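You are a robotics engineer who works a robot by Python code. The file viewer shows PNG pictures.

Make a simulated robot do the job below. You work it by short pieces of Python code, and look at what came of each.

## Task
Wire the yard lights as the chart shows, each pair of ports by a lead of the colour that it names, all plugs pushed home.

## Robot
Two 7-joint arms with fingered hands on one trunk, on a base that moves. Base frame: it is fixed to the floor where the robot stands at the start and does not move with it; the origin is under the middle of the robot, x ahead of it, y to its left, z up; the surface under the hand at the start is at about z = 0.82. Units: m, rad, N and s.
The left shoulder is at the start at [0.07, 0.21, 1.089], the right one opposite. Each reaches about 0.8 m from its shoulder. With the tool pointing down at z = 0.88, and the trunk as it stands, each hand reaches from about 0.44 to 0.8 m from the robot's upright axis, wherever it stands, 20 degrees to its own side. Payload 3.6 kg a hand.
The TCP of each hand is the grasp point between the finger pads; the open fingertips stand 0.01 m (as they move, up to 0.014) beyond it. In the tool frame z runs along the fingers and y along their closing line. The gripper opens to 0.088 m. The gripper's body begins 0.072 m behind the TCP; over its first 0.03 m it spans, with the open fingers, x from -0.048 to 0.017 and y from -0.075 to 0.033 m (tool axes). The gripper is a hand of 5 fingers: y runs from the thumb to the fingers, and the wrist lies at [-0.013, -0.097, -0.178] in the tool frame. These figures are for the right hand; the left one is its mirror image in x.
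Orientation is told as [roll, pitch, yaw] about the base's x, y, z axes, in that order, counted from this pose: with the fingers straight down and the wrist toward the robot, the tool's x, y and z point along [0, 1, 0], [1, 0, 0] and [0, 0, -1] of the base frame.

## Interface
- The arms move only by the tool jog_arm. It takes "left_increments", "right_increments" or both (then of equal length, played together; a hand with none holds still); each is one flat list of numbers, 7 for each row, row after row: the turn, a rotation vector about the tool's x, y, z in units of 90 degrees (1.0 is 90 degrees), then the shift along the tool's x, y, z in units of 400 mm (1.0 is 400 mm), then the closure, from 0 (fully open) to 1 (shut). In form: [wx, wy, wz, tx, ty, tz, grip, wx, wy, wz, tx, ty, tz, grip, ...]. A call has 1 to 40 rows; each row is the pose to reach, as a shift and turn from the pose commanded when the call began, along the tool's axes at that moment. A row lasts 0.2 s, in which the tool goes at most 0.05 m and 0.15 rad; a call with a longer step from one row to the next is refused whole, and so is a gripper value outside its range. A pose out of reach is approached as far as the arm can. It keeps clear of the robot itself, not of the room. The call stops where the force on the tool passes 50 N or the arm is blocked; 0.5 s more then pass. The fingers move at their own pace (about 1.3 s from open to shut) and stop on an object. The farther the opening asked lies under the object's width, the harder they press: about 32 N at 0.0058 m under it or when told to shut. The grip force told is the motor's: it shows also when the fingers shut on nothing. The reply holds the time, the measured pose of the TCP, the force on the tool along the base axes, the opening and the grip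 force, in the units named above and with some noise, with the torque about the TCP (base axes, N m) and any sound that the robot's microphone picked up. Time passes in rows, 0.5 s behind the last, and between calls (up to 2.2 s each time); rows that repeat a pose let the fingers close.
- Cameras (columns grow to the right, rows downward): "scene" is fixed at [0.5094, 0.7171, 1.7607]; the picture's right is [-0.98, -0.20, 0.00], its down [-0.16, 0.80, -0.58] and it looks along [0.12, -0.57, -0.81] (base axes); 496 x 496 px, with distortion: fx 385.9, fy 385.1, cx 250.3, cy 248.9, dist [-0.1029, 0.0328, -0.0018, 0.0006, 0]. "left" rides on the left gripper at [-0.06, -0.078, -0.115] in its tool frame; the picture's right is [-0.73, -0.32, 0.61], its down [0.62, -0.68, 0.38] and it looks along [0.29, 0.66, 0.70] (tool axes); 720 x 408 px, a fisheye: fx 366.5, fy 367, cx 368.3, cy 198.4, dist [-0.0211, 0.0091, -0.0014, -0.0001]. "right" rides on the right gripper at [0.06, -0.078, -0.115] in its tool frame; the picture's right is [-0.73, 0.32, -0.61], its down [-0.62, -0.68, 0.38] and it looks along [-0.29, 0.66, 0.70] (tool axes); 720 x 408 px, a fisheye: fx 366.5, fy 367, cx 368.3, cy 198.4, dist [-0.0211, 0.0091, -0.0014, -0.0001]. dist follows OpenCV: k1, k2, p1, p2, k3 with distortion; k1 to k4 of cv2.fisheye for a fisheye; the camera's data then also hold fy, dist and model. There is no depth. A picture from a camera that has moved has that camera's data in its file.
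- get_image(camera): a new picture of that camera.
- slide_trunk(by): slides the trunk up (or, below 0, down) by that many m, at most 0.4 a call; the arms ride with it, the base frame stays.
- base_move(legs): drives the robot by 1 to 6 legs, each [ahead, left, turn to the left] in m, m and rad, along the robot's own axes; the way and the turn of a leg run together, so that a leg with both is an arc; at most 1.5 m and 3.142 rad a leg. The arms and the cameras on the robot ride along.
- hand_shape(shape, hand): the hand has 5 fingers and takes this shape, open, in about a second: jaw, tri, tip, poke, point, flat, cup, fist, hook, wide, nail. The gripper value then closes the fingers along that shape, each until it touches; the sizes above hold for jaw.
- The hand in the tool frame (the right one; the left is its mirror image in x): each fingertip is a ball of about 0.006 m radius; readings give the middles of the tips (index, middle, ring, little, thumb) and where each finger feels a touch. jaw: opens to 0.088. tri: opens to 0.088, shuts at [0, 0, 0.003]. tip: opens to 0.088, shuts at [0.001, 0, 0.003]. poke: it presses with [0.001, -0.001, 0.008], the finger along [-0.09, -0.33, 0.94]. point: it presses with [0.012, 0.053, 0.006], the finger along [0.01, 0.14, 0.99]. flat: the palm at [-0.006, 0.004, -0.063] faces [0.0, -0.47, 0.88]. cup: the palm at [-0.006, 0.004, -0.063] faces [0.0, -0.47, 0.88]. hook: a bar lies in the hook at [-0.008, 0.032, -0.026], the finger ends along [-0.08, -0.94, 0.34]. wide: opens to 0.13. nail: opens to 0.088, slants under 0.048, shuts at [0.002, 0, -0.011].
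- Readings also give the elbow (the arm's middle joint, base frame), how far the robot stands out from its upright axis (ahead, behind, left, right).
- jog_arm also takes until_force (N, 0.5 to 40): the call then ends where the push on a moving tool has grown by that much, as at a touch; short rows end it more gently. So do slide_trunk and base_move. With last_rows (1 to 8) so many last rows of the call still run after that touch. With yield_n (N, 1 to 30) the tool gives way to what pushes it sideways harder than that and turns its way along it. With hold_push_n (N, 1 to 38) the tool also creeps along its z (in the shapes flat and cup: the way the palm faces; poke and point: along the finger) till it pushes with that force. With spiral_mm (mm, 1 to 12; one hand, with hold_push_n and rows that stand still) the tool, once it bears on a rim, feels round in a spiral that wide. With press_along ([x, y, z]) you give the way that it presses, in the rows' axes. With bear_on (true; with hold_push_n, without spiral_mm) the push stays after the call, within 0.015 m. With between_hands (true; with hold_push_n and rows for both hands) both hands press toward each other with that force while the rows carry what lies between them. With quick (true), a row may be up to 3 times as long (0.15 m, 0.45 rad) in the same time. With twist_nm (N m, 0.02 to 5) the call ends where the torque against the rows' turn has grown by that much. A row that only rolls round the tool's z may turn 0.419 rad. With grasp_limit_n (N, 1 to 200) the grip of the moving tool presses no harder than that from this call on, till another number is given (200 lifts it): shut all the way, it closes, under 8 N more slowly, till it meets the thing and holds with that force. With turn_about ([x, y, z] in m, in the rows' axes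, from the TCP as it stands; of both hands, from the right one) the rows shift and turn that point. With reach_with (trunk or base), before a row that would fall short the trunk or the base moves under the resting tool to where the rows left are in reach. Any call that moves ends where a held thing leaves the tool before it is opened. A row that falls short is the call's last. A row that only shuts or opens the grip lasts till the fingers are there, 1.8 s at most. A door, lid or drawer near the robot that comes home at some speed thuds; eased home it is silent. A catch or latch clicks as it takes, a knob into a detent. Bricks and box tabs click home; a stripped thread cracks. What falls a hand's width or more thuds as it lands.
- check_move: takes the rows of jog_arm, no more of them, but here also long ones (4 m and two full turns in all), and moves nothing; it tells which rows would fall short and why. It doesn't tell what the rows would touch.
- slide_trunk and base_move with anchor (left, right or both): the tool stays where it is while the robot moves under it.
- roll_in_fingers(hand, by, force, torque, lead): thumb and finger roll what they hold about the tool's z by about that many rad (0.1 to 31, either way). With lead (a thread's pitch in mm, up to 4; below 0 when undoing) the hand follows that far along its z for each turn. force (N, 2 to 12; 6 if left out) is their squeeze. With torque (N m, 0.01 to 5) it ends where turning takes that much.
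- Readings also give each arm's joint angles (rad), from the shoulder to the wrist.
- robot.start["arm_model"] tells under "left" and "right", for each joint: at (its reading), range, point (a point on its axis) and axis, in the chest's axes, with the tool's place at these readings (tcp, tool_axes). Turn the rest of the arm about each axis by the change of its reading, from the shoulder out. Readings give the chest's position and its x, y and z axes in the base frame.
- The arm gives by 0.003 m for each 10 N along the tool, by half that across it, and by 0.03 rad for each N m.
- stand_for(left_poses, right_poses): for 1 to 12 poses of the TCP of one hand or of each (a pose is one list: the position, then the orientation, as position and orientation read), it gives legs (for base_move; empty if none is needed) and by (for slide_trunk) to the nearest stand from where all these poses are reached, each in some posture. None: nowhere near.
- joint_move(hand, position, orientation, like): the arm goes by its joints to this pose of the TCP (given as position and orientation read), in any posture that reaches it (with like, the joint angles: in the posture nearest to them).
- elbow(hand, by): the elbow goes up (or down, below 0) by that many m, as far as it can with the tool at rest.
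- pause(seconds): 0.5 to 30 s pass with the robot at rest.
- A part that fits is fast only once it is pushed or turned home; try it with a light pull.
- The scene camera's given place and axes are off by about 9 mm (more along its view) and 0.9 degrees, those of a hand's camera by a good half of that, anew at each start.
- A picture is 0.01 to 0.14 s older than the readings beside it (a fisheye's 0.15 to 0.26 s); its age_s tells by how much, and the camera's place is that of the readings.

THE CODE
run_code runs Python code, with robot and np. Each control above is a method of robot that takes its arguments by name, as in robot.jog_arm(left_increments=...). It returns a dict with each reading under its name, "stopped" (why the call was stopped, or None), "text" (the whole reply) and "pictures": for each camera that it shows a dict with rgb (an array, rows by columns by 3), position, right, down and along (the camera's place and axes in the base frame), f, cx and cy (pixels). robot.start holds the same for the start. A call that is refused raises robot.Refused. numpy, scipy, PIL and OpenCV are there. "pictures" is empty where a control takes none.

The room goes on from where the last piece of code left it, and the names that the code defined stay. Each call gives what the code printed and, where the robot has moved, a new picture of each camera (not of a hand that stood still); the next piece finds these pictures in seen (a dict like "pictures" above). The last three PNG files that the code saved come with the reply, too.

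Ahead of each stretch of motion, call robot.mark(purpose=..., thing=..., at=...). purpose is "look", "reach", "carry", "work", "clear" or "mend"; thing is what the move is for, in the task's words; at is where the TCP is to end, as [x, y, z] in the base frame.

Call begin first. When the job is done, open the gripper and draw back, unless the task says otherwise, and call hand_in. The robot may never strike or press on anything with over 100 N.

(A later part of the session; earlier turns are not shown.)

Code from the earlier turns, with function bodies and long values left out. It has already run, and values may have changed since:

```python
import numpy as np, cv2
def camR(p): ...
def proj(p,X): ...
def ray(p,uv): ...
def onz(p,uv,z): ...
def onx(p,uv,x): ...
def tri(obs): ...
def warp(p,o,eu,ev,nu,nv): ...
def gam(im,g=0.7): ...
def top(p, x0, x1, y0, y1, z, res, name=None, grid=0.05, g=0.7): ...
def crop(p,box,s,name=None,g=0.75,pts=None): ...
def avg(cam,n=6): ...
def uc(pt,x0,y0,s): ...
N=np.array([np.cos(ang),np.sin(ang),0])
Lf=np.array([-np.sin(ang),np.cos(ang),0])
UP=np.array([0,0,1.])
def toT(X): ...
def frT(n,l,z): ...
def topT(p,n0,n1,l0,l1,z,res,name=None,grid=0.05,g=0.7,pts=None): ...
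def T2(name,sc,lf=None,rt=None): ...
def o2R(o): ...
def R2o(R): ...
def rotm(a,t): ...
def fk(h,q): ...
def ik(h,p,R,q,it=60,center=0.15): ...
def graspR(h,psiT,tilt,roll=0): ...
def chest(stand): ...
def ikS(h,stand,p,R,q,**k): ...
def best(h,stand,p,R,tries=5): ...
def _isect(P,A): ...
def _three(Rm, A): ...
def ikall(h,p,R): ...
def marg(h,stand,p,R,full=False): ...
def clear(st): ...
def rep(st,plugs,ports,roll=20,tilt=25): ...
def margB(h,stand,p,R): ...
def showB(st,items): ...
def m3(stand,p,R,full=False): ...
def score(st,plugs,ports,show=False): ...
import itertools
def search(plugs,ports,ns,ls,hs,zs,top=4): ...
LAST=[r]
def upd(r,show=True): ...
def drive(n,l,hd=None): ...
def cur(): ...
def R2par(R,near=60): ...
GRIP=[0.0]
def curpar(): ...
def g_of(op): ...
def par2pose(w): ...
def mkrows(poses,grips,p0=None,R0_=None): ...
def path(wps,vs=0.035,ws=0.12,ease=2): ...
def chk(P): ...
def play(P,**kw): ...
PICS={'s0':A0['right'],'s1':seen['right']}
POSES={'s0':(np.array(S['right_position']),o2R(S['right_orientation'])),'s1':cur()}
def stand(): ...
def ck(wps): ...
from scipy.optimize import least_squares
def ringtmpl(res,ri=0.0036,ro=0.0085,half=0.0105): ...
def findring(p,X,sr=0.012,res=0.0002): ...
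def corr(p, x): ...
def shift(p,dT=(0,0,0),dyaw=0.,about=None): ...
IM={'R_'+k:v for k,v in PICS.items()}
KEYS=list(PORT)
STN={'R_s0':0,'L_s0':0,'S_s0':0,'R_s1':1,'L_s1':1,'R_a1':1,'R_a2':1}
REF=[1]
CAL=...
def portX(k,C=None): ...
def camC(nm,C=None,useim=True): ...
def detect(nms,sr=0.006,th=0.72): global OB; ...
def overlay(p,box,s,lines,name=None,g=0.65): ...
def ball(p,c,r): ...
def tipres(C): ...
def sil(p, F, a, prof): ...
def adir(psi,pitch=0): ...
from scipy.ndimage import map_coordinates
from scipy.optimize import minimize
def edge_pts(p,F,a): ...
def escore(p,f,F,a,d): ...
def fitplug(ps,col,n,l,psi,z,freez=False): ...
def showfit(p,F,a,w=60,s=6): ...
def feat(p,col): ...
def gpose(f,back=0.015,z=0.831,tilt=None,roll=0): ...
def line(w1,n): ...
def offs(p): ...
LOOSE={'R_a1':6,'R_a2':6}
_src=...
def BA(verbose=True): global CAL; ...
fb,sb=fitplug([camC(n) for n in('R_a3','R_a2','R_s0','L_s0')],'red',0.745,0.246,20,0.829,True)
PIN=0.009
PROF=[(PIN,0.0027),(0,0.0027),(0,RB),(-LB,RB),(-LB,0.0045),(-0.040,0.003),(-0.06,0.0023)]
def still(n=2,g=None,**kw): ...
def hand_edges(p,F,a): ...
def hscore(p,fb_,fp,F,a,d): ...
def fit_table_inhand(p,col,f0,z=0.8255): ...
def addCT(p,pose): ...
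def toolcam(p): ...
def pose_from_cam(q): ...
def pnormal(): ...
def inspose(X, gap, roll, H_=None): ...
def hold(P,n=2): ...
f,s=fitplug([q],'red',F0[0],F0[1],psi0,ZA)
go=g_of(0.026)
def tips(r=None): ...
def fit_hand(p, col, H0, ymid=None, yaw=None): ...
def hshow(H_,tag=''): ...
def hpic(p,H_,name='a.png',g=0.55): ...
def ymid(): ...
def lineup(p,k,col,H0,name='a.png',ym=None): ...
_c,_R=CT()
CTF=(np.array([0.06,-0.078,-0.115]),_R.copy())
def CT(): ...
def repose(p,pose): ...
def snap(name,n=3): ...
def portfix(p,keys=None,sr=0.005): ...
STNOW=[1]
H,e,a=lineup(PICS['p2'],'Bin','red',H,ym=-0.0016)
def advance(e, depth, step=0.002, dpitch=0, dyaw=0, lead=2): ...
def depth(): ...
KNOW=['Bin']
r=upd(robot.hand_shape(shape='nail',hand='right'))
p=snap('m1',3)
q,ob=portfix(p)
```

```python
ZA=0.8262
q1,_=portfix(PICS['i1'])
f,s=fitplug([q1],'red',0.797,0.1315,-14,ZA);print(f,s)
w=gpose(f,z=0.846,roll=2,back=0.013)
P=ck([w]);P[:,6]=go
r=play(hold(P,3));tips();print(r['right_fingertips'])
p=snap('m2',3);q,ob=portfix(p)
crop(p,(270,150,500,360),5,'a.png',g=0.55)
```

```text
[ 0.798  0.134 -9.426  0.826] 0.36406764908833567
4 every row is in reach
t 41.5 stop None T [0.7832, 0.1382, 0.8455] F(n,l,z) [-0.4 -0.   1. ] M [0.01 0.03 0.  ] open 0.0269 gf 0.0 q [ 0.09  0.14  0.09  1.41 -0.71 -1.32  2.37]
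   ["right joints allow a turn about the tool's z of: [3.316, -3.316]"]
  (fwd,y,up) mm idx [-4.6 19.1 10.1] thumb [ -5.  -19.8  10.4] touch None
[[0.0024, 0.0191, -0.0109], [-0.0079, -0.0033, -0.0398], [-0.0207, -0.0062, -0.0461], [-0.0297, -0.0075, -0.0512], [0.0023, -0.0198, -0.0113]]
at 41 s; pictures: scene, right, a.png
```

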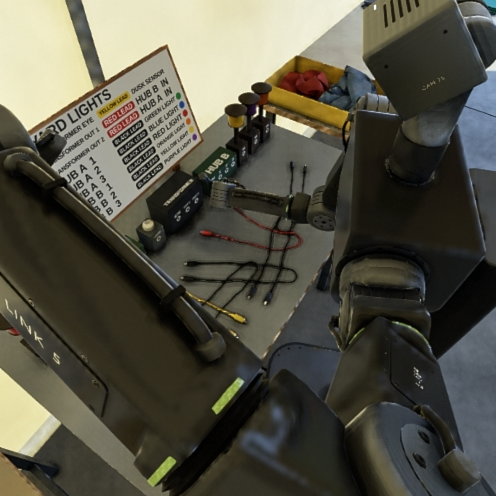

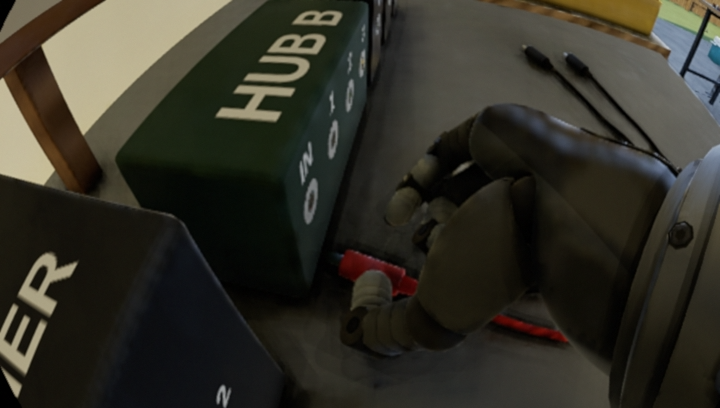

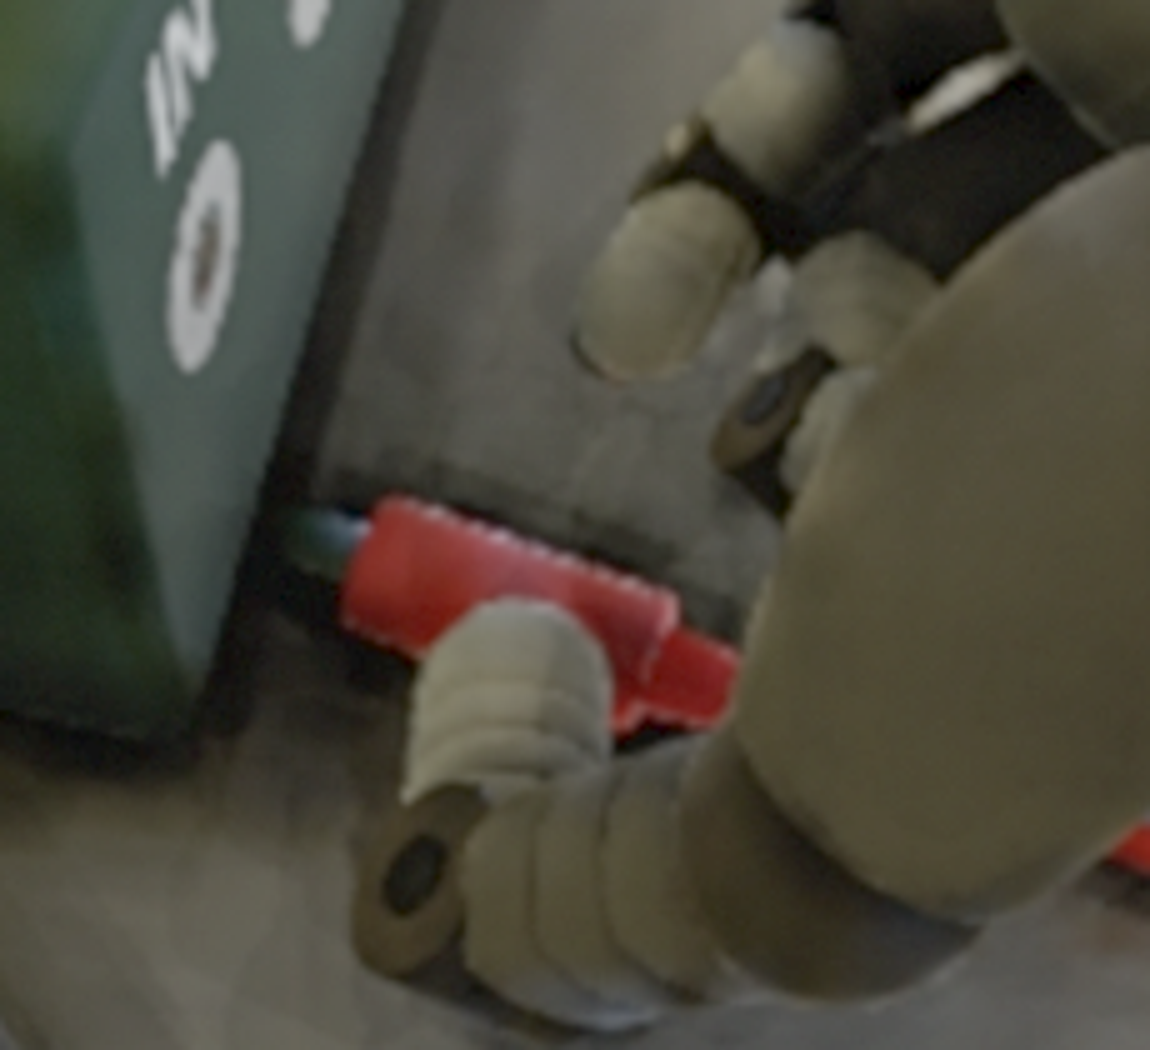

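```python
TILT=30;PP=np.array([0.0023,0,-0.011]);ZT=0.8196
def gpose(f,back=0.016,h=0.007,tilt=None,roll=0):
    # h: height of the point between the tips over the table
    tilt=TILT if tilt is None else tilt
    R=graspR('right',f[2],tilt,roll);G=frT(f[0],f[1],ZT+h)-back*adir(f[2])
    return np.r_[toT(G-R@PP),f[2],tilt,roll,go]
def Bm():
    th=np.radians(TILT);return np.array([[np.cos(th),0,np.sin(th)],[0,1,0],[np.sin(th),0,-np.cos(th)]])
def tips(r=None):
    r=r or LAST[0];B=Bm();f=r['right_fingertips'];t=r.get('right_touch')
    print('  (fwd,y,up) mm from pinch: idx',(B@(f[0]-PP)*1000).round(1),'thumb',(B@(f[4]-PP)*1000).round(1),'touch',None if not t else [None if x is None else (B@(x-PP)*1000).round(1).tolist() for x in t])
def hshow(H_,tag=''):
    B=Bm();F=B@(H_['F']-PP)*1000;a=B@H_['a'];G=F-a*F[0]/a[0]
    print(tag,'front (fwd,y,up)',F.round(1),'at tips',G.round(1),'pitch %.1f yaw %.1f'%(np.degrees(np.arcsin(a[2])),np.degrees(np.arcsin(a[1]))),'score %.2f'%H_.get('s',0))
f,s=fitplug([q],'red',*f[:3],ZA);print(f,s)
w=gpose(f,h=0.018);wd=gpose(f,h=0.002);print(w,m3(stand(),*par2pose(wd),True))
P=ck([w]);r=play(P)
r=play(line(wd,7),until_force=3);tips();print('pinch height',cur()[0][2]+(cur()[1]@PP)[2]-ZT)
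```

```text
[  0.798   0.132 -12.372   0.826] 0.3558766719392735
[  0.785   0.135   0.827 -12.372  30.      0.      0.705] (np.float64(0.20560985964321965), array([ 0.242, -0.031,  0.37 ,  1.175, -0.936, -1.208,  2.233]))
4 every row is in reach
t 42.8 stop None T [0.7837, 0.1335, 0.8271] F(n,l,z) [-0.4 -0.3 -0.1] M [ 0.01 -0.01 -0.05] open 0.027 gf 0.0 q [ 0.18  0.14  0.11  1.26 -0.7  -1.39  2.31]
   ["right joints allow a turn about the tool's z of: [3.316, -6.283]"]
t 44.7 stop stopped in row 7 (right hand): the force on the tool changed by as much as was asked; the commanded pose now lies on the row's line, as far along as the tool got T [0.7864, 0.1343, 0.8169] F(n,l,z) [-0.2 -0.2  0.6] M [-0.01  0.02  0.01] open 0.0271 gf 0.0 q [ 0.2   0.14  0.11  1.21 -0.7  -1.36  2.33]
   ["right joints allow a turn about the tool's z of: [3.142, -6.283]", "stopped in row 7 (right hand): the force on the tool changed by as much as was asked; the commanded pose now lies on the row's line, as far along as the tool got"]
  (fwd,y,up) mm from pinch: idx [ 0.1 19.1 -0. ] thumb [ -1.3 -19.3   0.3] touch None
pinch height 0.008006050098061768
at 45 s; pictures: scene, right
```

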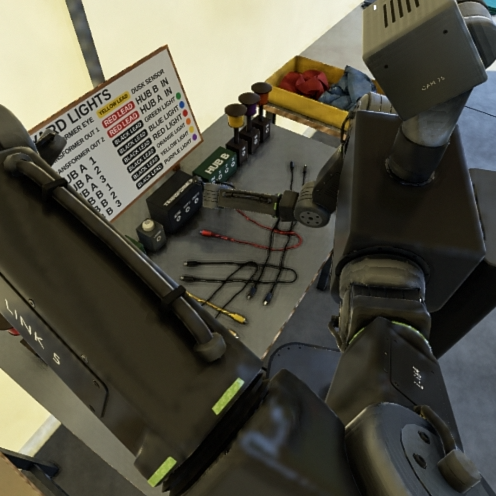

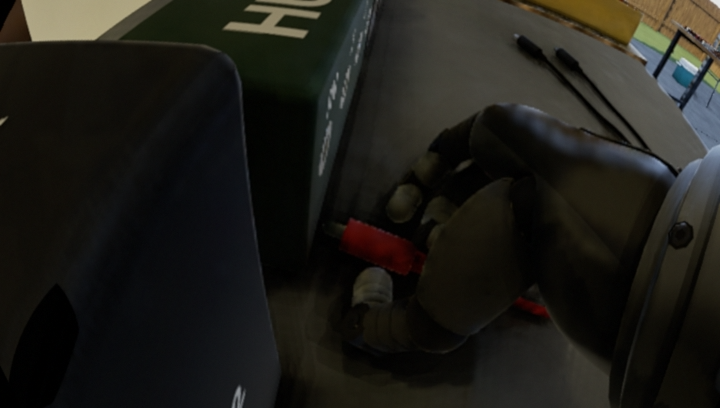

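```python
def down_axis(): return [float(v) for v in cur()[1].T@(-UP)]
r=upd(robot.jog_arm(right_increments=[0,0,0,0,0,0,go]*2+[0,0,0,0,0,0,1.0]*2,hold_push_n=3,press_along=down_axis(),grasp_limit_n=8));GRIP[0]=1.0
tips();print('pinch height',cur()[0][2]+(cur()[1]@PP)[2]-ZT)
p=snap('g5',3);crop(p,(300,170,480,360),5,'a.png',g=0.45)
```

```text
t 47.3 stop None T [0.7856, 0.135, 0.8161] F(n,l,z) [-0.9 -0.1  1.6] M [ 0.01 -0.02  0.02] open 0.0066 gf 7.8 q [ 0.19  0.14  0.1   1.21 -0.71 -1.35  2.34]
   ["right joints allow a turn about the tool's z of: [3.142, -6.283]"]
  (fwd,y,up) mm from pinch: idx [ 1.2  6.  -0.6] thumb [ -0.3 -14.9  -0.5] touch [[1.4, 1.3, -1.3], None, None, None, [0.1, -9.9, -1.4]]
pinch height 0.007171331925902691
at 48 s; pictures: scene, right, a.png
```

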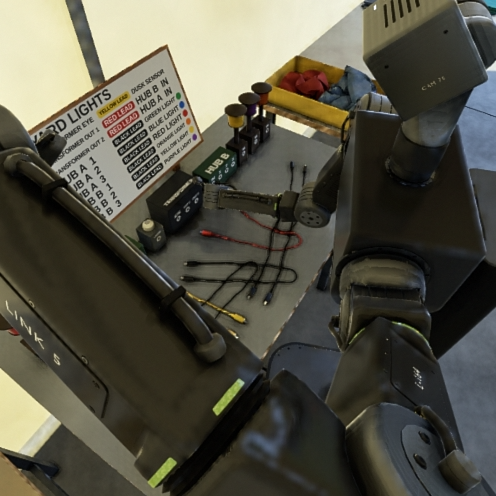

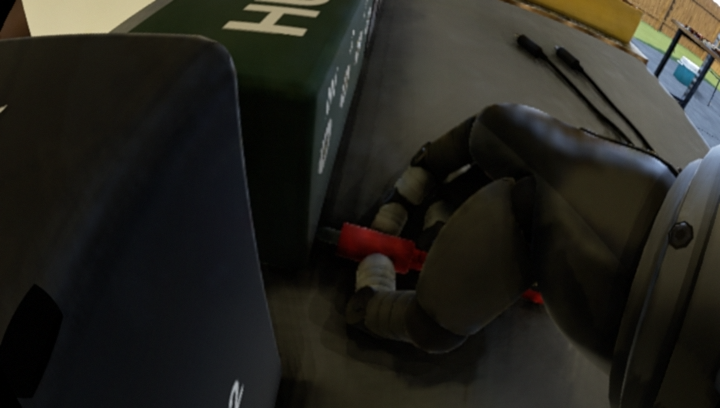

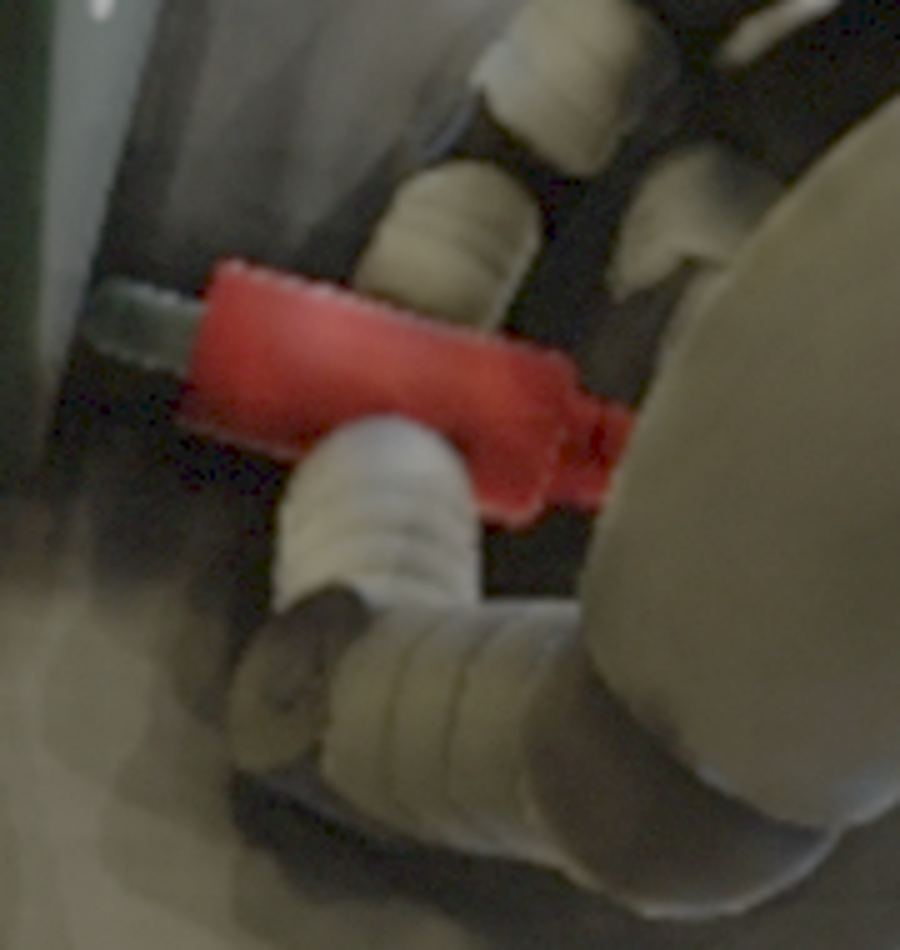

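```python
def hpic(p,H_,name='a.png',g=0.5):
    t=toolcam(p);return overlay(t,(270,170,480,330),5,[(sil(t,H_['F'],H_['a'],PROF),(0,255,255))],name,g)
q,F,a,sc=fit_table_inhand(PICS['g5'],'red',f,ZA);tp,tR=pose_from_cam(q);H={'F':tR.T@(F-tp),'a':tR.T@a,'s':sc};hshow(H,'on table')
robot.mark(purpose='carry',thing='red lead plug to HUB B IN',at=frT(0.80,0.128,0.856).tolist())
w=curpar();w[2]+=0.013;w[0]-=0.004
r=play(hold(line(w,2),2));tips()
p=snap('g6',3);H1=fit_hand(p,'red',H);hshow(H1,'lifted');hpic(p,H1)
```

```text
on table front (fwd,y,up) [16.5 -4.9 -0.6] at tips [ 0.  -3.9 -0.6] pitch -0.1 yaw -3.3 score 0.35
t 49.0 stop None T [0.7819, 0.1352, 0.8294] F(n,l,z) [ 0.6  0.1 -0.4] M [ 0.   -0.03  0.01] open 0.0032 gf 3.2 q [ 0.17  0.13  0.11  1.28 -0.7  -1.39  2.31]
   ["right joints allow a turn about the tool's z of: [3.316, -6.283]"]
  (fwd,y,up) mm from pinch: idx [ 1.8  5.9 -1.4] thumb [ -0.9 -14.2  -1.1] touch [[0.5, 3.3, -1.5], None, None, None, [-0.8, -10.5, -1.8]]
lifted front (fwd,y,up) [16.  -4.9 -3.5] at tips [ 0.  -3.9 -2.3] pitch -4.3 yaw -3.3 score 0.46
at 49 s; pictures: scene, right, a.png
```

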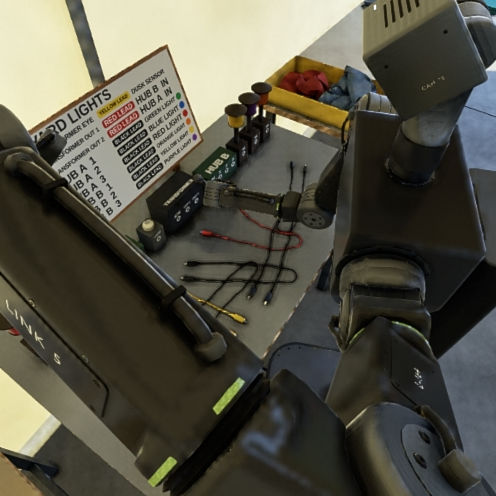

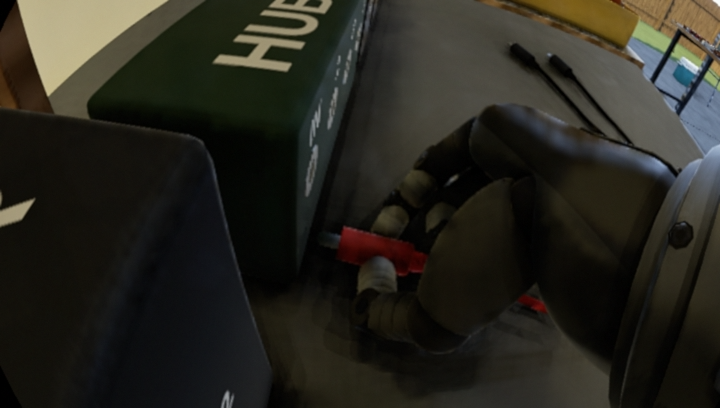

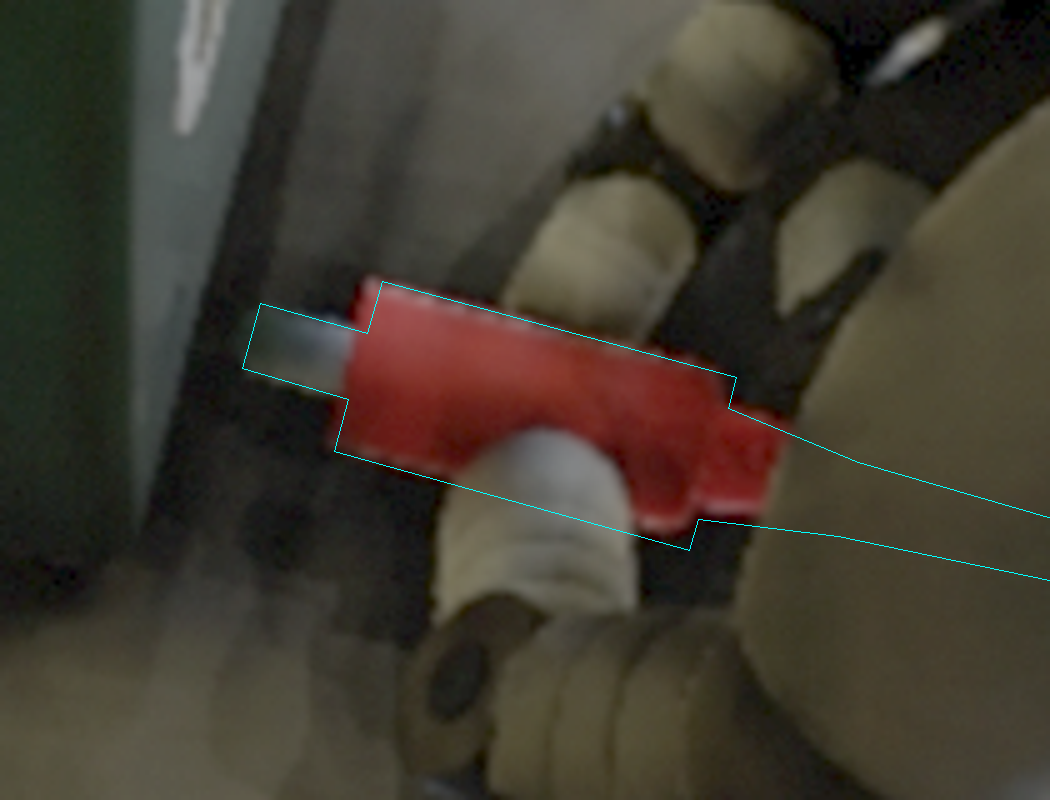

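```python
r=still(3,1.0,grasp_limit_n=14);tips()
p=snap('g7',3);H2=fit_hand(p,'red',H1);hshow(H2,'firmed');hpic(p,H2)
```

```text
t 49.7 stop None T [0.7821, 0.1353, 0.8294] F(n,l,z) [ 0.3 -0.1 -1. ] M [ 0.03 -0.02  0.01] open 0.0037 gf 6.2 q [ 0.17  0.13  0.11  1.28 -0.7  -1.39  2.31]
   ["right joints allow a turn about the tool's z of: [3.316, -6.283]"]
  (fwd,y,up) mm from pinch: idx [ 1.8  5.9 -1.4] thumb [ -0.9 -14.2  -1.1] touch [[1.3, 1.6, -1.9], None, None, None, [-0.7, -9.8, -0.8]]
firmed front (fwd,y,up) [16.3 -4.9 -3.7] at tips [ 0.  -3.9 -2.2] pitch -5.4 yaw -3.3 score 0.42
at 50 s; pictures: scene, a.png
```

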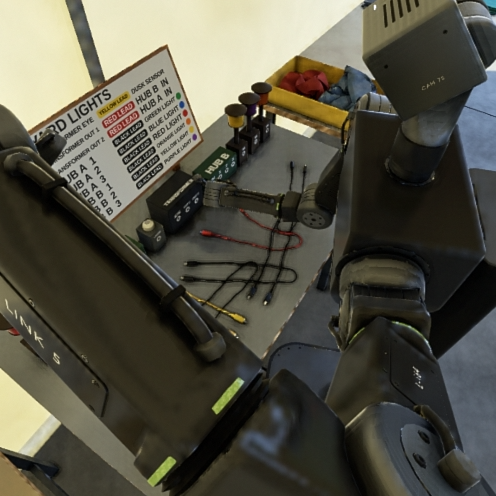

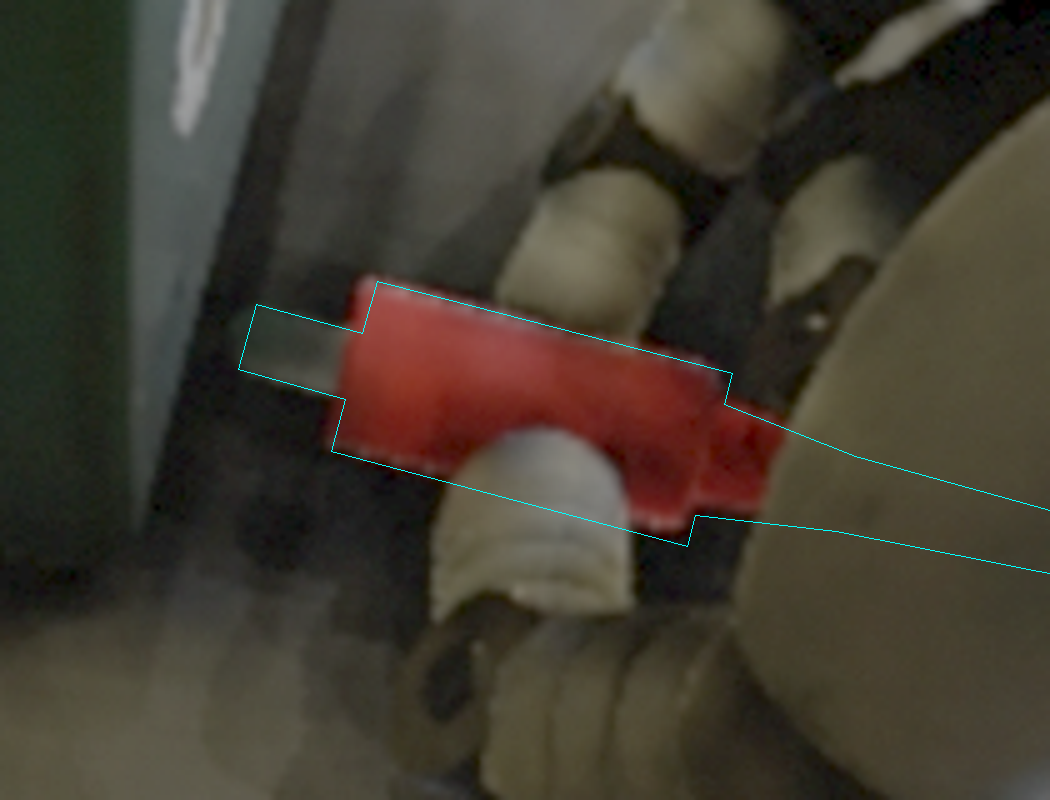

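```python
r=still(4,1.0,grasp_limit_n=23);tips()
p=snap('g8',3);H2=fit_hand(p,'red',H1,ymid=-0.004,yaw=-0.10);hshow(H2,'firmed');hpic(p,H2)
```

```text
t 50.6 stop None T [0.7822, 0.1353, 0.8293] F(n,l,z) [ 0.4 -0.2 -0.9] M [-0.01 -0.01 -0.01] open 0.0036 gf 10.6 q [ 0.17  0.13  0.11  1.28 -0.7  -1.39  2.31]
   ["right joints allow a turn about the tool's z of: [3.316, -6.283]"]
  (fwd,y,up) mm from pinch: idx [3.6 4.3 0.4] thumb [ -2.7 -14.2  -1.5] touch [[3.0, 2.1, -1.4], None, None, None, [-0.4, -9.7, -3.0]]
firmed front (fwd,y,up) [14.7 -5.5 -4.2] at tips [ 0.  -4.  -2.2] pitch -7.9 yaw -5.7 score 0.50
at 51 s; pictures: scene, a.png
```

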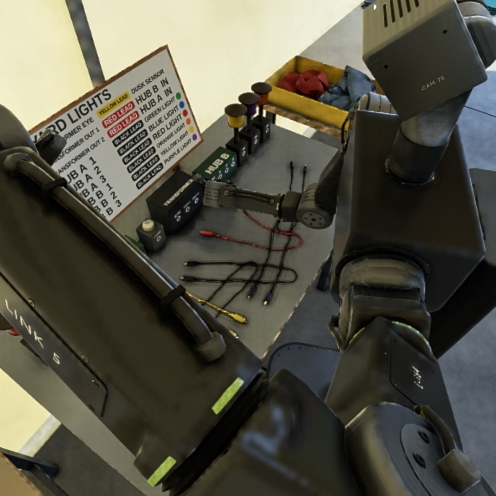

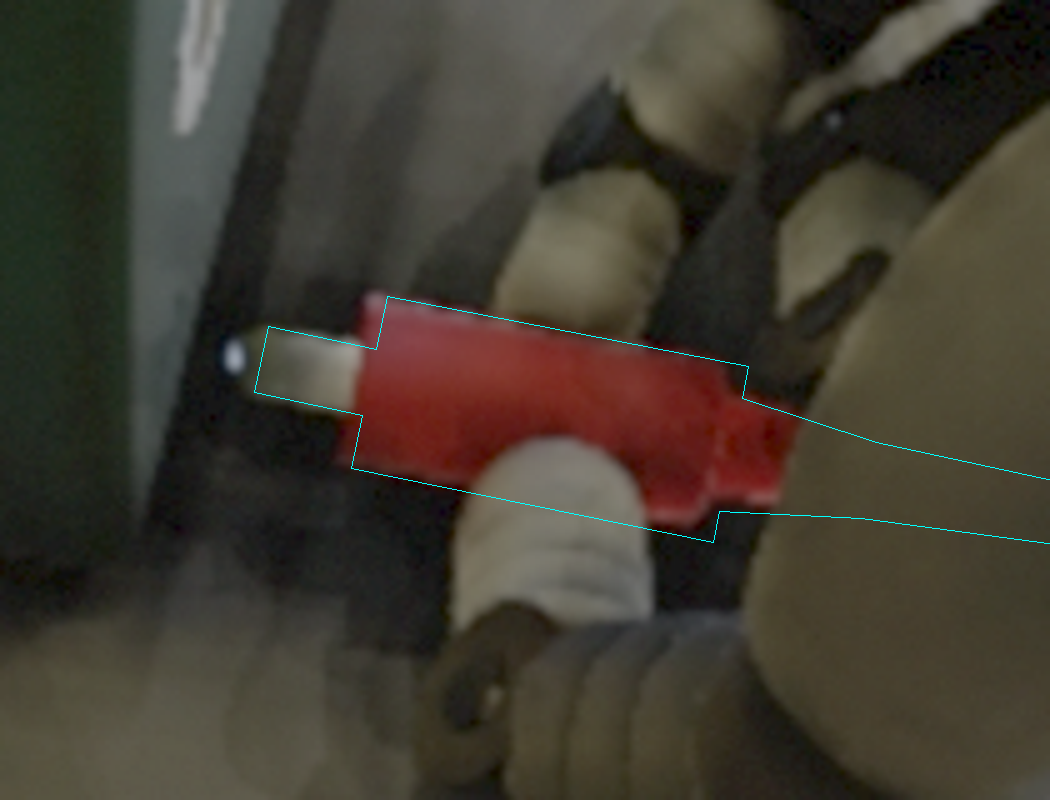

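```python
H=fit_hand(PICS['g7'],'red',H1,ymid=-0.004,yaw=-0.13);hshow(H)
w=inspose(portX('Bin'),0.009,10);print(w)
P=ck([w]);r=play(hold(P),grasp_limit_n=15);tips()
def lineup(p,k,col,H0,name='a.png',ym=None,yaw=None):
    Hn=fit_hand(p,col,H0,ymid=ymid() if ym is None else ym,yaw=yaw);hshow(Hn)
    q,ob=portfix(p);print('  rings',[(o[0],o[3].round(1).tolist(),round(o[4],2)) for o in ob])
    tp,tR=pose_from_cam(q);tip=tp+tR@(Hn['F']+PIN*Hn['a']);a=toT(tR@Hn['a']);X=portX(k)
    e=toT(X-tip);print('  port - tip (n,l,z) mm',(e*1000).round(1),'axis yaw %.1f pitch %.1f'%(np.degrees(a[1]),np.degrees(a[2])),'| seen TCP - read',(toT(tp-cur()[0])*1000).round(1))
    t=np.linspace(0,2*np.pi,40)[:,None];nn=pnormal()
    overlay(q,(260,165,470,325),5,[(sil(q,tp+tR@Hn['F'],tR@Hn['a'],PROF),(0,255,255)),(X+0.0096*(np.cos(t)*Lf+np.sin(t)*UP),(255,0,255)),(np.array([X,X-0.02*nn]),(255,0,255))],name,0.5)
    return Hn,e,a
p=snap('p3',4);H,e,a=lineup(p,'Bin','red',H,ym=-0.004)
crop(p,(300,200,440,300),9,'b.png',g=0.5)
```

```text
front (fwd,y,up) [16.7 -6.1 -1.9] at tips [ 0.  -4.  -2.1] pitch 0.5 yaw -7.4 score 0.42
[ 0.778  0.127  0.857 -7.808 28.184  9.887  1.   ]
4 every row is in reach
t 52.1 stop None T [0.7806, 0.1266, 0.8548] F(n,l,z) [ 1.2 -1.1  0. ] M [-0.02  0.02 -0.02] open 0.0032 gf 7.1 q [ 0.08  0.16  0.22  1.52 -0.46 -1.39  2.1 ]
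   ["right joints allow a turn about the tool's z of: [2.967, -6.283]"]
  (fwd,y,up) mm from pinch: idx [ 2.   6.5 -1.1] thumb [ -0.9 -13.8  -0.5] touch [[1.2, 2.2, -2.8], None, None, None, [-0.3, -10.0, -2.1]]
 front (fwd,y,up) [16.  -6.  -1.2] at tips [ 0.  -3.9 -3.1] pitch 7.0 yaw -7.3 score 0.66
  rings []
  port - tip (n,l,z) mm [ 7.5  1.1 -0. ] axis yaw -1.4 pitch 6.5 | seen TCP - read [ 0. -0.  0.]
at 52 s; pictures: scene, right, a.png, b.png
```

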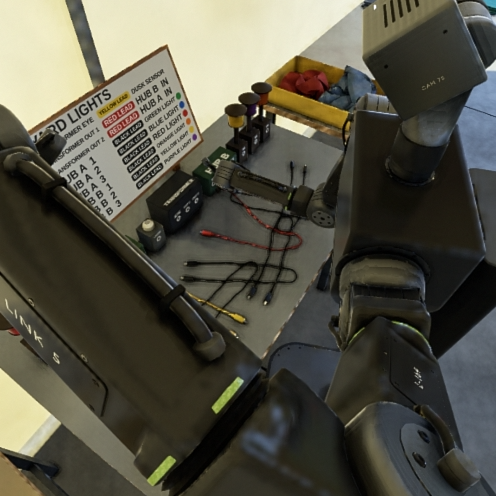

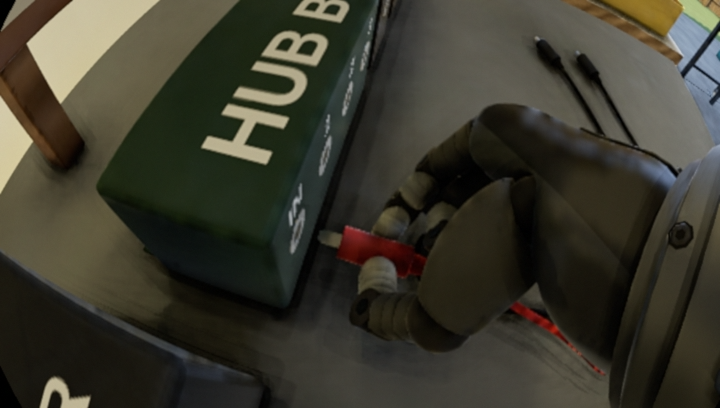

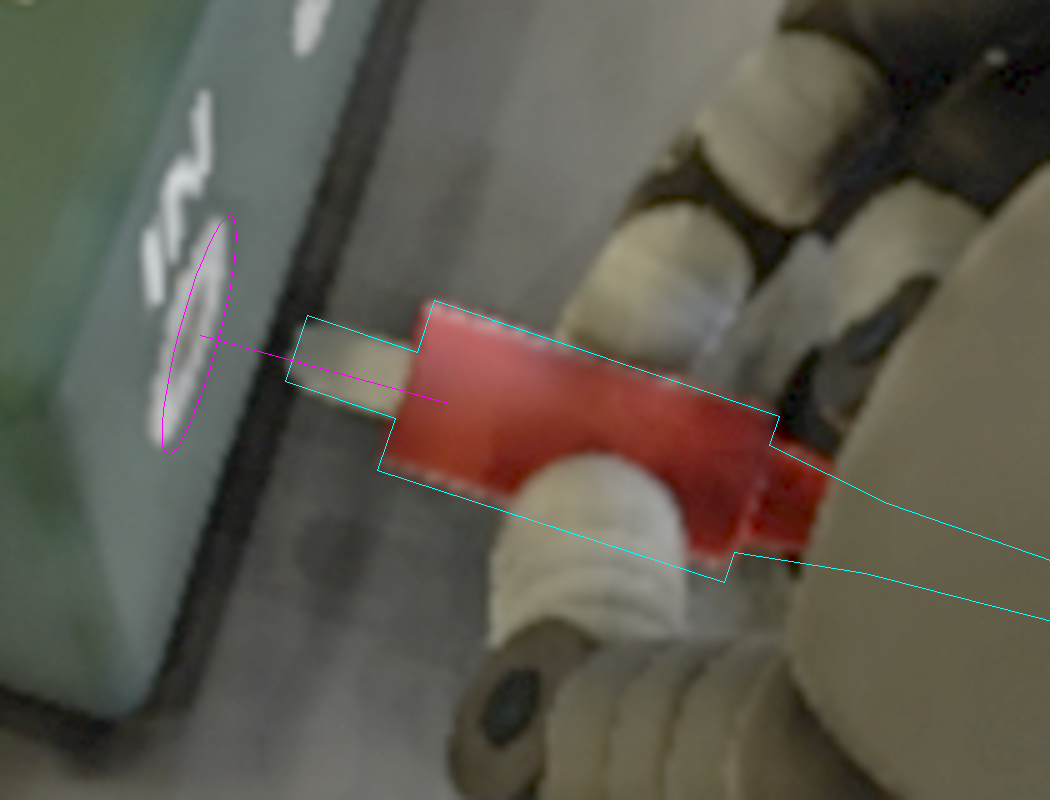

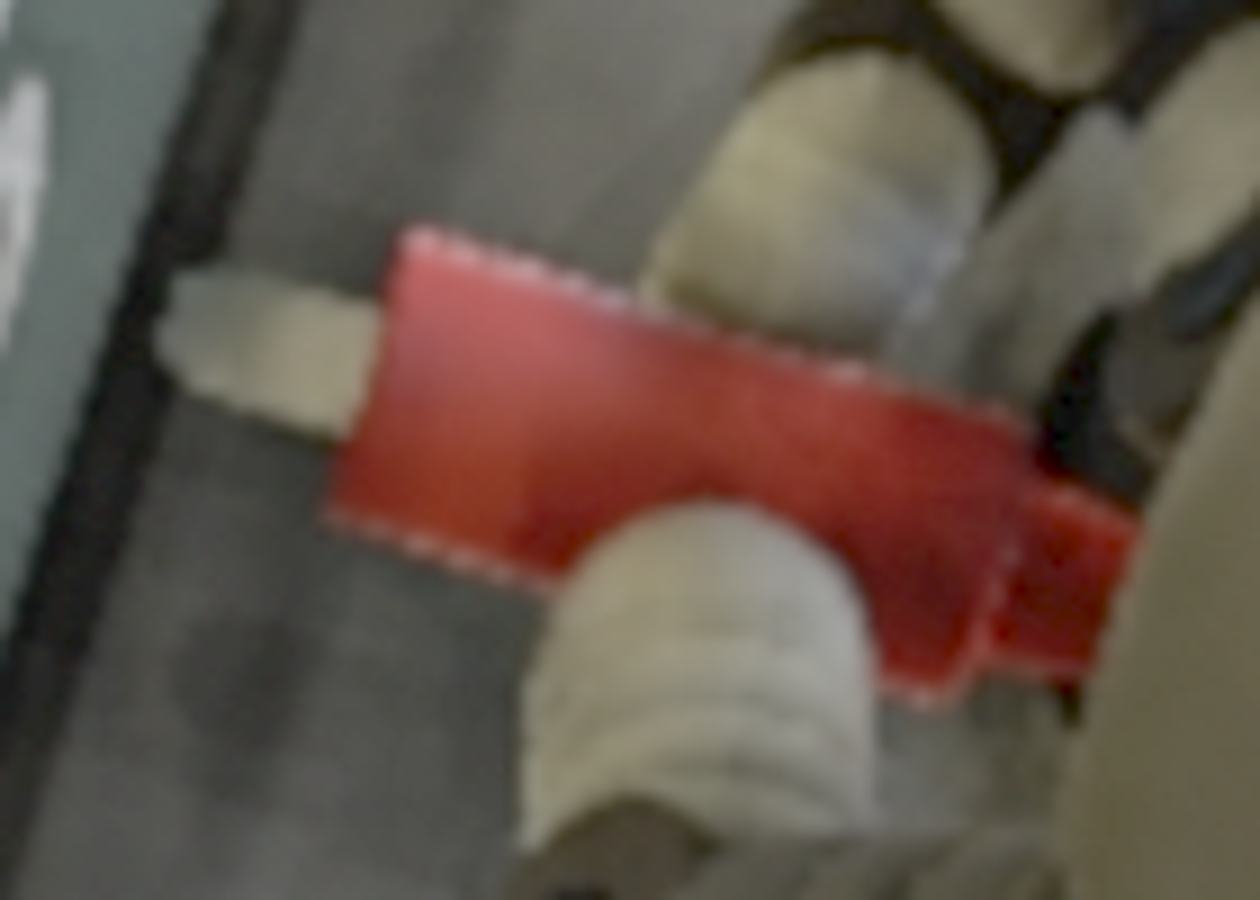

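```python
H=fit_hand(PICS['p3'],'red',H,ym if False else -0.004,yaw=-0.095);hshow(H)
w=inspose(portX('Bin'),0.004,20);print(w,m3(stand(),*par2pose(w),True))
robot.mark(purpose='work',thing='red lead plug into HUB B IN',at=frT(*inspose(portX('Bin'),-0.009,20)[:3]).tolist())
P=ck([w]);r=play(hold(P));tips();print(curpar())
p=snap('p4',4);H,e,a=lineup(p,'Bin','red',H,ym=-0.004)
```

```text
front (fwd,y,up) [16.2 -5.5 -1.9] at tips [ 0. -4. -3.] pitch 3.8 yaw -5.5 score 0.66
[ 0.783  0.129  0.857 -6.109 24.17  19.736  1.   ] (np.float64(0.14473101514573194), array([ 0.396,  0.999, -0.903,  1.522,  0.523, -1.263,  2.857]))
4 every row is in reach
t 53.4 stop None T [0.7809, 0.1275, 0.8557] F(n,l,z) [ 0.5  0.7 -0.2] M [-0.    0.01  0.  ] open 0.0028 gf 6.8 q [ 0.1   0.18  0.31  1.53 -0.23 -1.41  1.95]
   ["right joints allow a turn about the tool's z of: [0.0, -6.283]"]
  (fwd,y,up) mm from pinch: idx [ 2.   6.5 -1.1] thumb [ -2.3 -15.1  -0.9] touch [[1.1, 2.5, -2.4], None, None, None, [0.3, -9.7, -2.9]]
[ 0.781  0.128  0.856 -6.342 23.835 20.054  1.   ]
 front (fwd,y,up) [15.9 -5.5 -2.4] at tips [ 0.  -4.  -3.2] pitch 2.6 yaw -5.5 score 0.63
  rings []
  port - tip (n,l,z) mm [7.  1.2 2. ] axis yaw 0.0 pitch -1.4 | seen TCP - read [ 0. -0. -0.]
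at 53 s; pictures: scene, right, a.png
```

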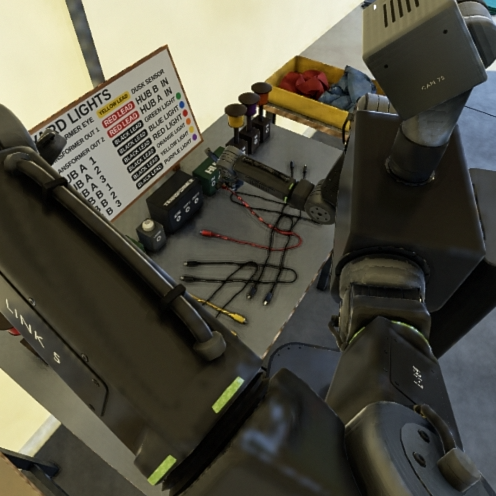

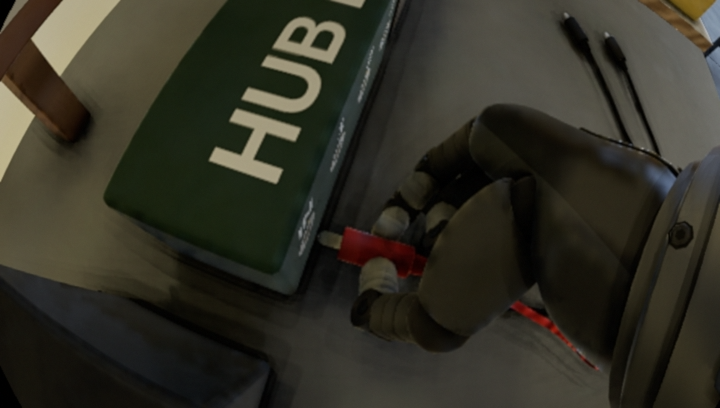

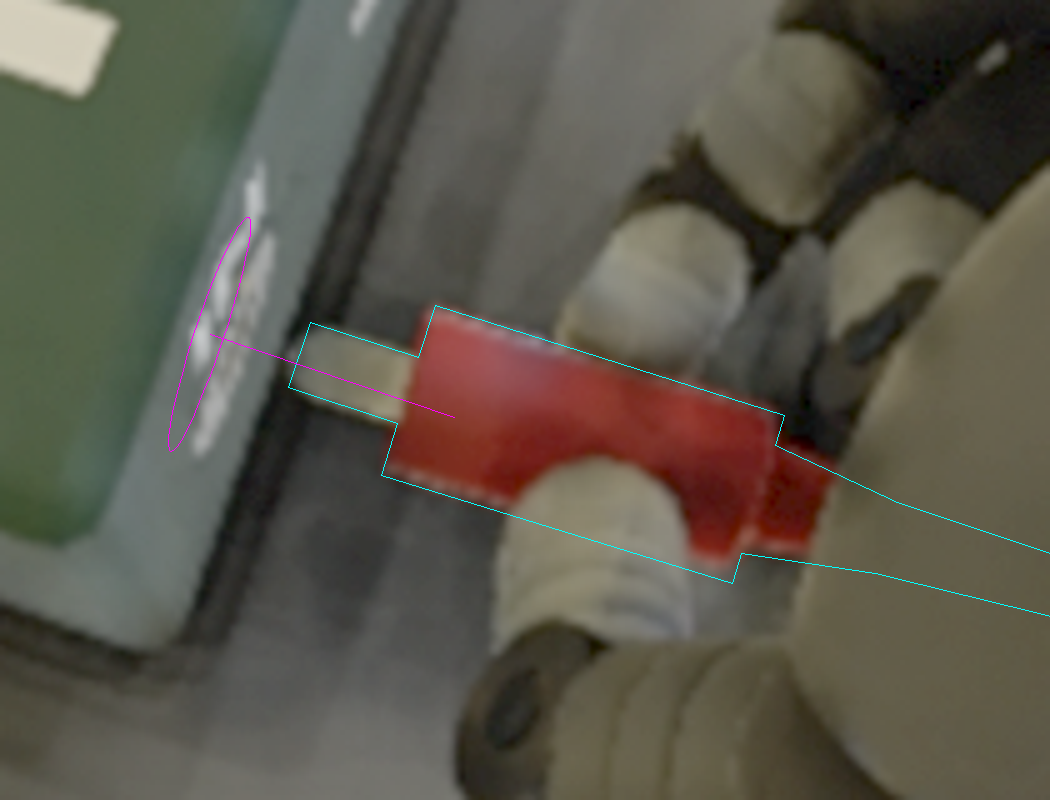

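```python
def ringfit(q,keys=None,rng_=0.003,verbose=True,minc=0.05,maxd=0.30,skip=()):
    g=cv2.GaussianBlur(q['rgb'].min(2).astype(np.float32),(0,0),0.3);Hh,Ww=g.shape;ks=[]
    for k in keys or KEYS:
        X=portX(k);v=np.array(q['position'])-X;uv=proj(q,X)[0]
        if k in PLUGGED or k in skip or -(v@N)/np.linalg.norm(v)<minc or np.linalg.norm(v)>maxd: continue
        if 12<uv[0]<Ww-12 and 12<uv[1]<Hh-12 and not HM[int(uv[1]),int(uv[0])]: ks.append(k)
    if not ks: return q,[],0
    # image-space templates, one a ring
    TP={}
    for k in ks:
        X=portX(k);uv=proj(q,X)[0];t=np.linspace(0,2*np.pi,60)[:,None];c=np.cos(t)*Lf+np.sin(t)*UP
        o=proj(q,X+0.0096*c)-uv;i=proj(q,X+0.0040*c)-uv;m=proj(q,X+0.0115*c)-uv;h=int(np.abs(m).max())+4;s=8;n=(2*h+1)*s
        def poly(P): 
            a=np.zeros((n,n),np.uint8);cv2.fillPoly(a,[np.round(((P+h+.5)*s-.5)*16).astype(np.int32)],255,shift=4);return cv2.resize(a,(2*h+1,2*h+1),interpolation=cv2.INTER_AREA)/255.
        T=cv2.GaussianBlur(poly(o)-poly(i),(0,0),0.8);M=cv2.dilate((poly(m)>0.2).astype(np.uint8),np.ones((3,3)))>0
        yy,xx=np.nonzero(M);tv=T[M]-T[M].mean();TP[k]=(xx-h,yy-h,tv/np.linalg.norm(tv))
    XS=np.array([portX(k) for k in ks])
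    def ncc(x):
        uv=proj(shift(q,x*1e-3),XS);o=[]
        for k,(u,v) in zip(ks,uv):
            dx,dy,tv=TP[k];a=map_coordinates(g,[v+dy,u+dx],order=1,mode='nearest');a=a-a.mean();o.append(a@tv/(np.linalg.norm(a)+1e-6))
        return np.array(o)
    def c(x): return -np.sum(np.maximum(ncc(x),0)**3)+0.002*(x@x)/1.0
    r_=rng_*1e3;G=[np.array(x) for x in itertools.product(np.arange(-r_,r_+.1,0.75),np.arange(-r_,r_+.1,1.5),[-r_/2,0,r_/2])]
    x=min(G,key=c);s=minimize(c,x,method='Nelder-Mead',options=dict(initial_simplex=np.vstack([x,x+np.eye(3)*0.5]),xatol=0.01,fatol=1e-6))
    if verbose:print('  ringfit shift (n,l,z) mm',s.x.round(1),dict(zip(ks,ncc(s.x).round(2).tolist())))
    return shift(q,s.x*1e-3),ks,s.x
PLUGGED=set()
HM=np.zeros((408,720),np.uint8);cv2.fillPoly(HM,[np.array([[330,300],[365,215],[400,170],[480,95],[720,130],[720,408],[600,408],[530,300],[440,355],[345,350]])],1)
for k in ('a3','g1','p1','g2','g4','p2','i1','m1','m2','p3','p4'):
    print(k,toT(POSES[k][0]).round(4).tolist(),end='');ringfit(corr(PICS[k],CAL['mount']['R']))
print('given cam - tcp-based',(toT(seen['right']['position']-PICS['p4']['position'])*1000).round(1))
```

```text
a3 [0.7339, 0.2401, 0.845]  ringfit shift (n,l,z) mm [-0.7 -0.4  0.4] {'eye': 0.95, 'o1': 0.97, 'o2': 0.98, 'Bin': 0.98, 'B1': 0.99}
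g1 [0.7287, 0.2409, 0.8302]  ringfit shift (n,l,z) mm [0.5 0.6 0.3] {'eye': 0.96, 'o1': 0.96, 'o2': 0.97, 'Bin': 0.98, 'B1': 0.99}
p1 [0.7761, 0.125, 0.8691]  ringfit shift (n,l,z) mm [ 0.1 -0.1 -0.7] {'Bin': 0.98, 'B1': 0.98, 'B2': 0.98, 'B3': 0.98, 'yellow': 0.98}
g2 [0.776, 0.1359, 0.83]  ringfit shift (n,l,z) mm [ 0.4  0.4 -0.2] {'Bin': 0.97, 'B1': 0.98, 'B2': 0.98, 'B3': 0.96}
g4 [0.7728, 0.1373, 0.841]  ringfit shift (n,l,z) mm [-0.1 -0.5  0.4] {'Bin': 0.98, 'B1': 0.98, 'B2': 0.98, 'B3': 0.97, 'yellow': 0.93}
p2 [0.7789, 0.1268, 0.8709]  ringfit shift (n,l,z) mm [-0.  -0.1 -0.4] {'Bin': 0.97, 'B1': 0.98, 'B2': 0.98, 'B3': 0.98, 'yellow': 0.96}
i1 [0.791, 0.1284, 0.8723]  ringfit shift (n,l,z) mm [ 0.2  0.2 -0.2] {'Bin': 0.92, 'B1': 0.97, 'B2': 0.97, 'B3': 0.95, 'yellow': 0.94}
m1 [0.7909, 0.1284, 0.8718]  ringfit shift (n,l,z) mm [ 0.   0.5 -0. ] {'Bin': 0.95, 'B1': 0.95, 'B2': 0.96, 'B3': 0.94, 'yellow': 0.9}
m2 [0.7832, 0.1382, 0.8455]  ringfit shift (n,l,z) mm [ 0.9 -0.6  0.3] {'Bin': 0.97, 'B1': 0.98, 'B2': 0.96, 'B3': 0.95, 'yellow': 0.91}
p3 [0.7806, 0.1266, 0.8548]  ringfit shift (n,l,z) mm [-0.9 -0.2 -0.3] {'Bin': 0.95, 'B1': 0.96, 'B2': 0.96, 'B3': 0.94}
p4 [0.7809, 0.1275, 0.8557]  ringfit shift (n,l,z) mm [1.8 0.6 2.7] {'Bin': 0.79, 'B1': 0.83, 'B2': 0.86, 'B3': 0.88}
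given cam - tcp-based [ 1.2 -0.2  1.2]
at 53 s; pictures: none, as the robot has not moved
```

```python
e=np.array([0.0053,0.0006,0.0005])
r=upd(robot.jog_arm(right_increments=advance(e,0.012,dpitch=1),until_force=4));tips();print(depth()*1000)
p=snap('i2',3);q=corr(p,CAL['mount']['R']);tp,tR=cur()
overlay(q,(260,165,470,325),5,[(sil(q,tp+tR@H['F'],tR@H['a'],PROF),(0,255,255))],'a.png',0.5)
```

```text
t 55.4 stop stopped in row 7 (right hand): the force on the tool changed by as much as was asked; the commanded pose now lies on the row's line, as far along as the tool got T [0.7921, 0.13, 0.8571] F(n,l,z) [ 0.5 -1.9 -1. ] M [-0.01  0.03 -0.06] open 0.0035 gf 13.6 q [ 0.12  0.18  0.31  1.51 -0.24 -1.39  1.96]
   ["right joints allow a turn about the tool's z of: [2.269, -6.283]", "stopped in row 7 (right hand): the force on the tool changed by as much as was asked; the commanded pose now lies on the row's line, as far along as the tool got"]
  (fwd,y,up) mm from pinch: idx [ 2.2  5.6 -1.6] thumb [ -3.9 -13.6  -0.4] touch [[1.3, 1.4, -3.0], None, None, None, [-1.5, -9.4, -1.9]]
[-4.17  -1.206  0.275]
at 55 s; pictures: scene, right, a.png
```

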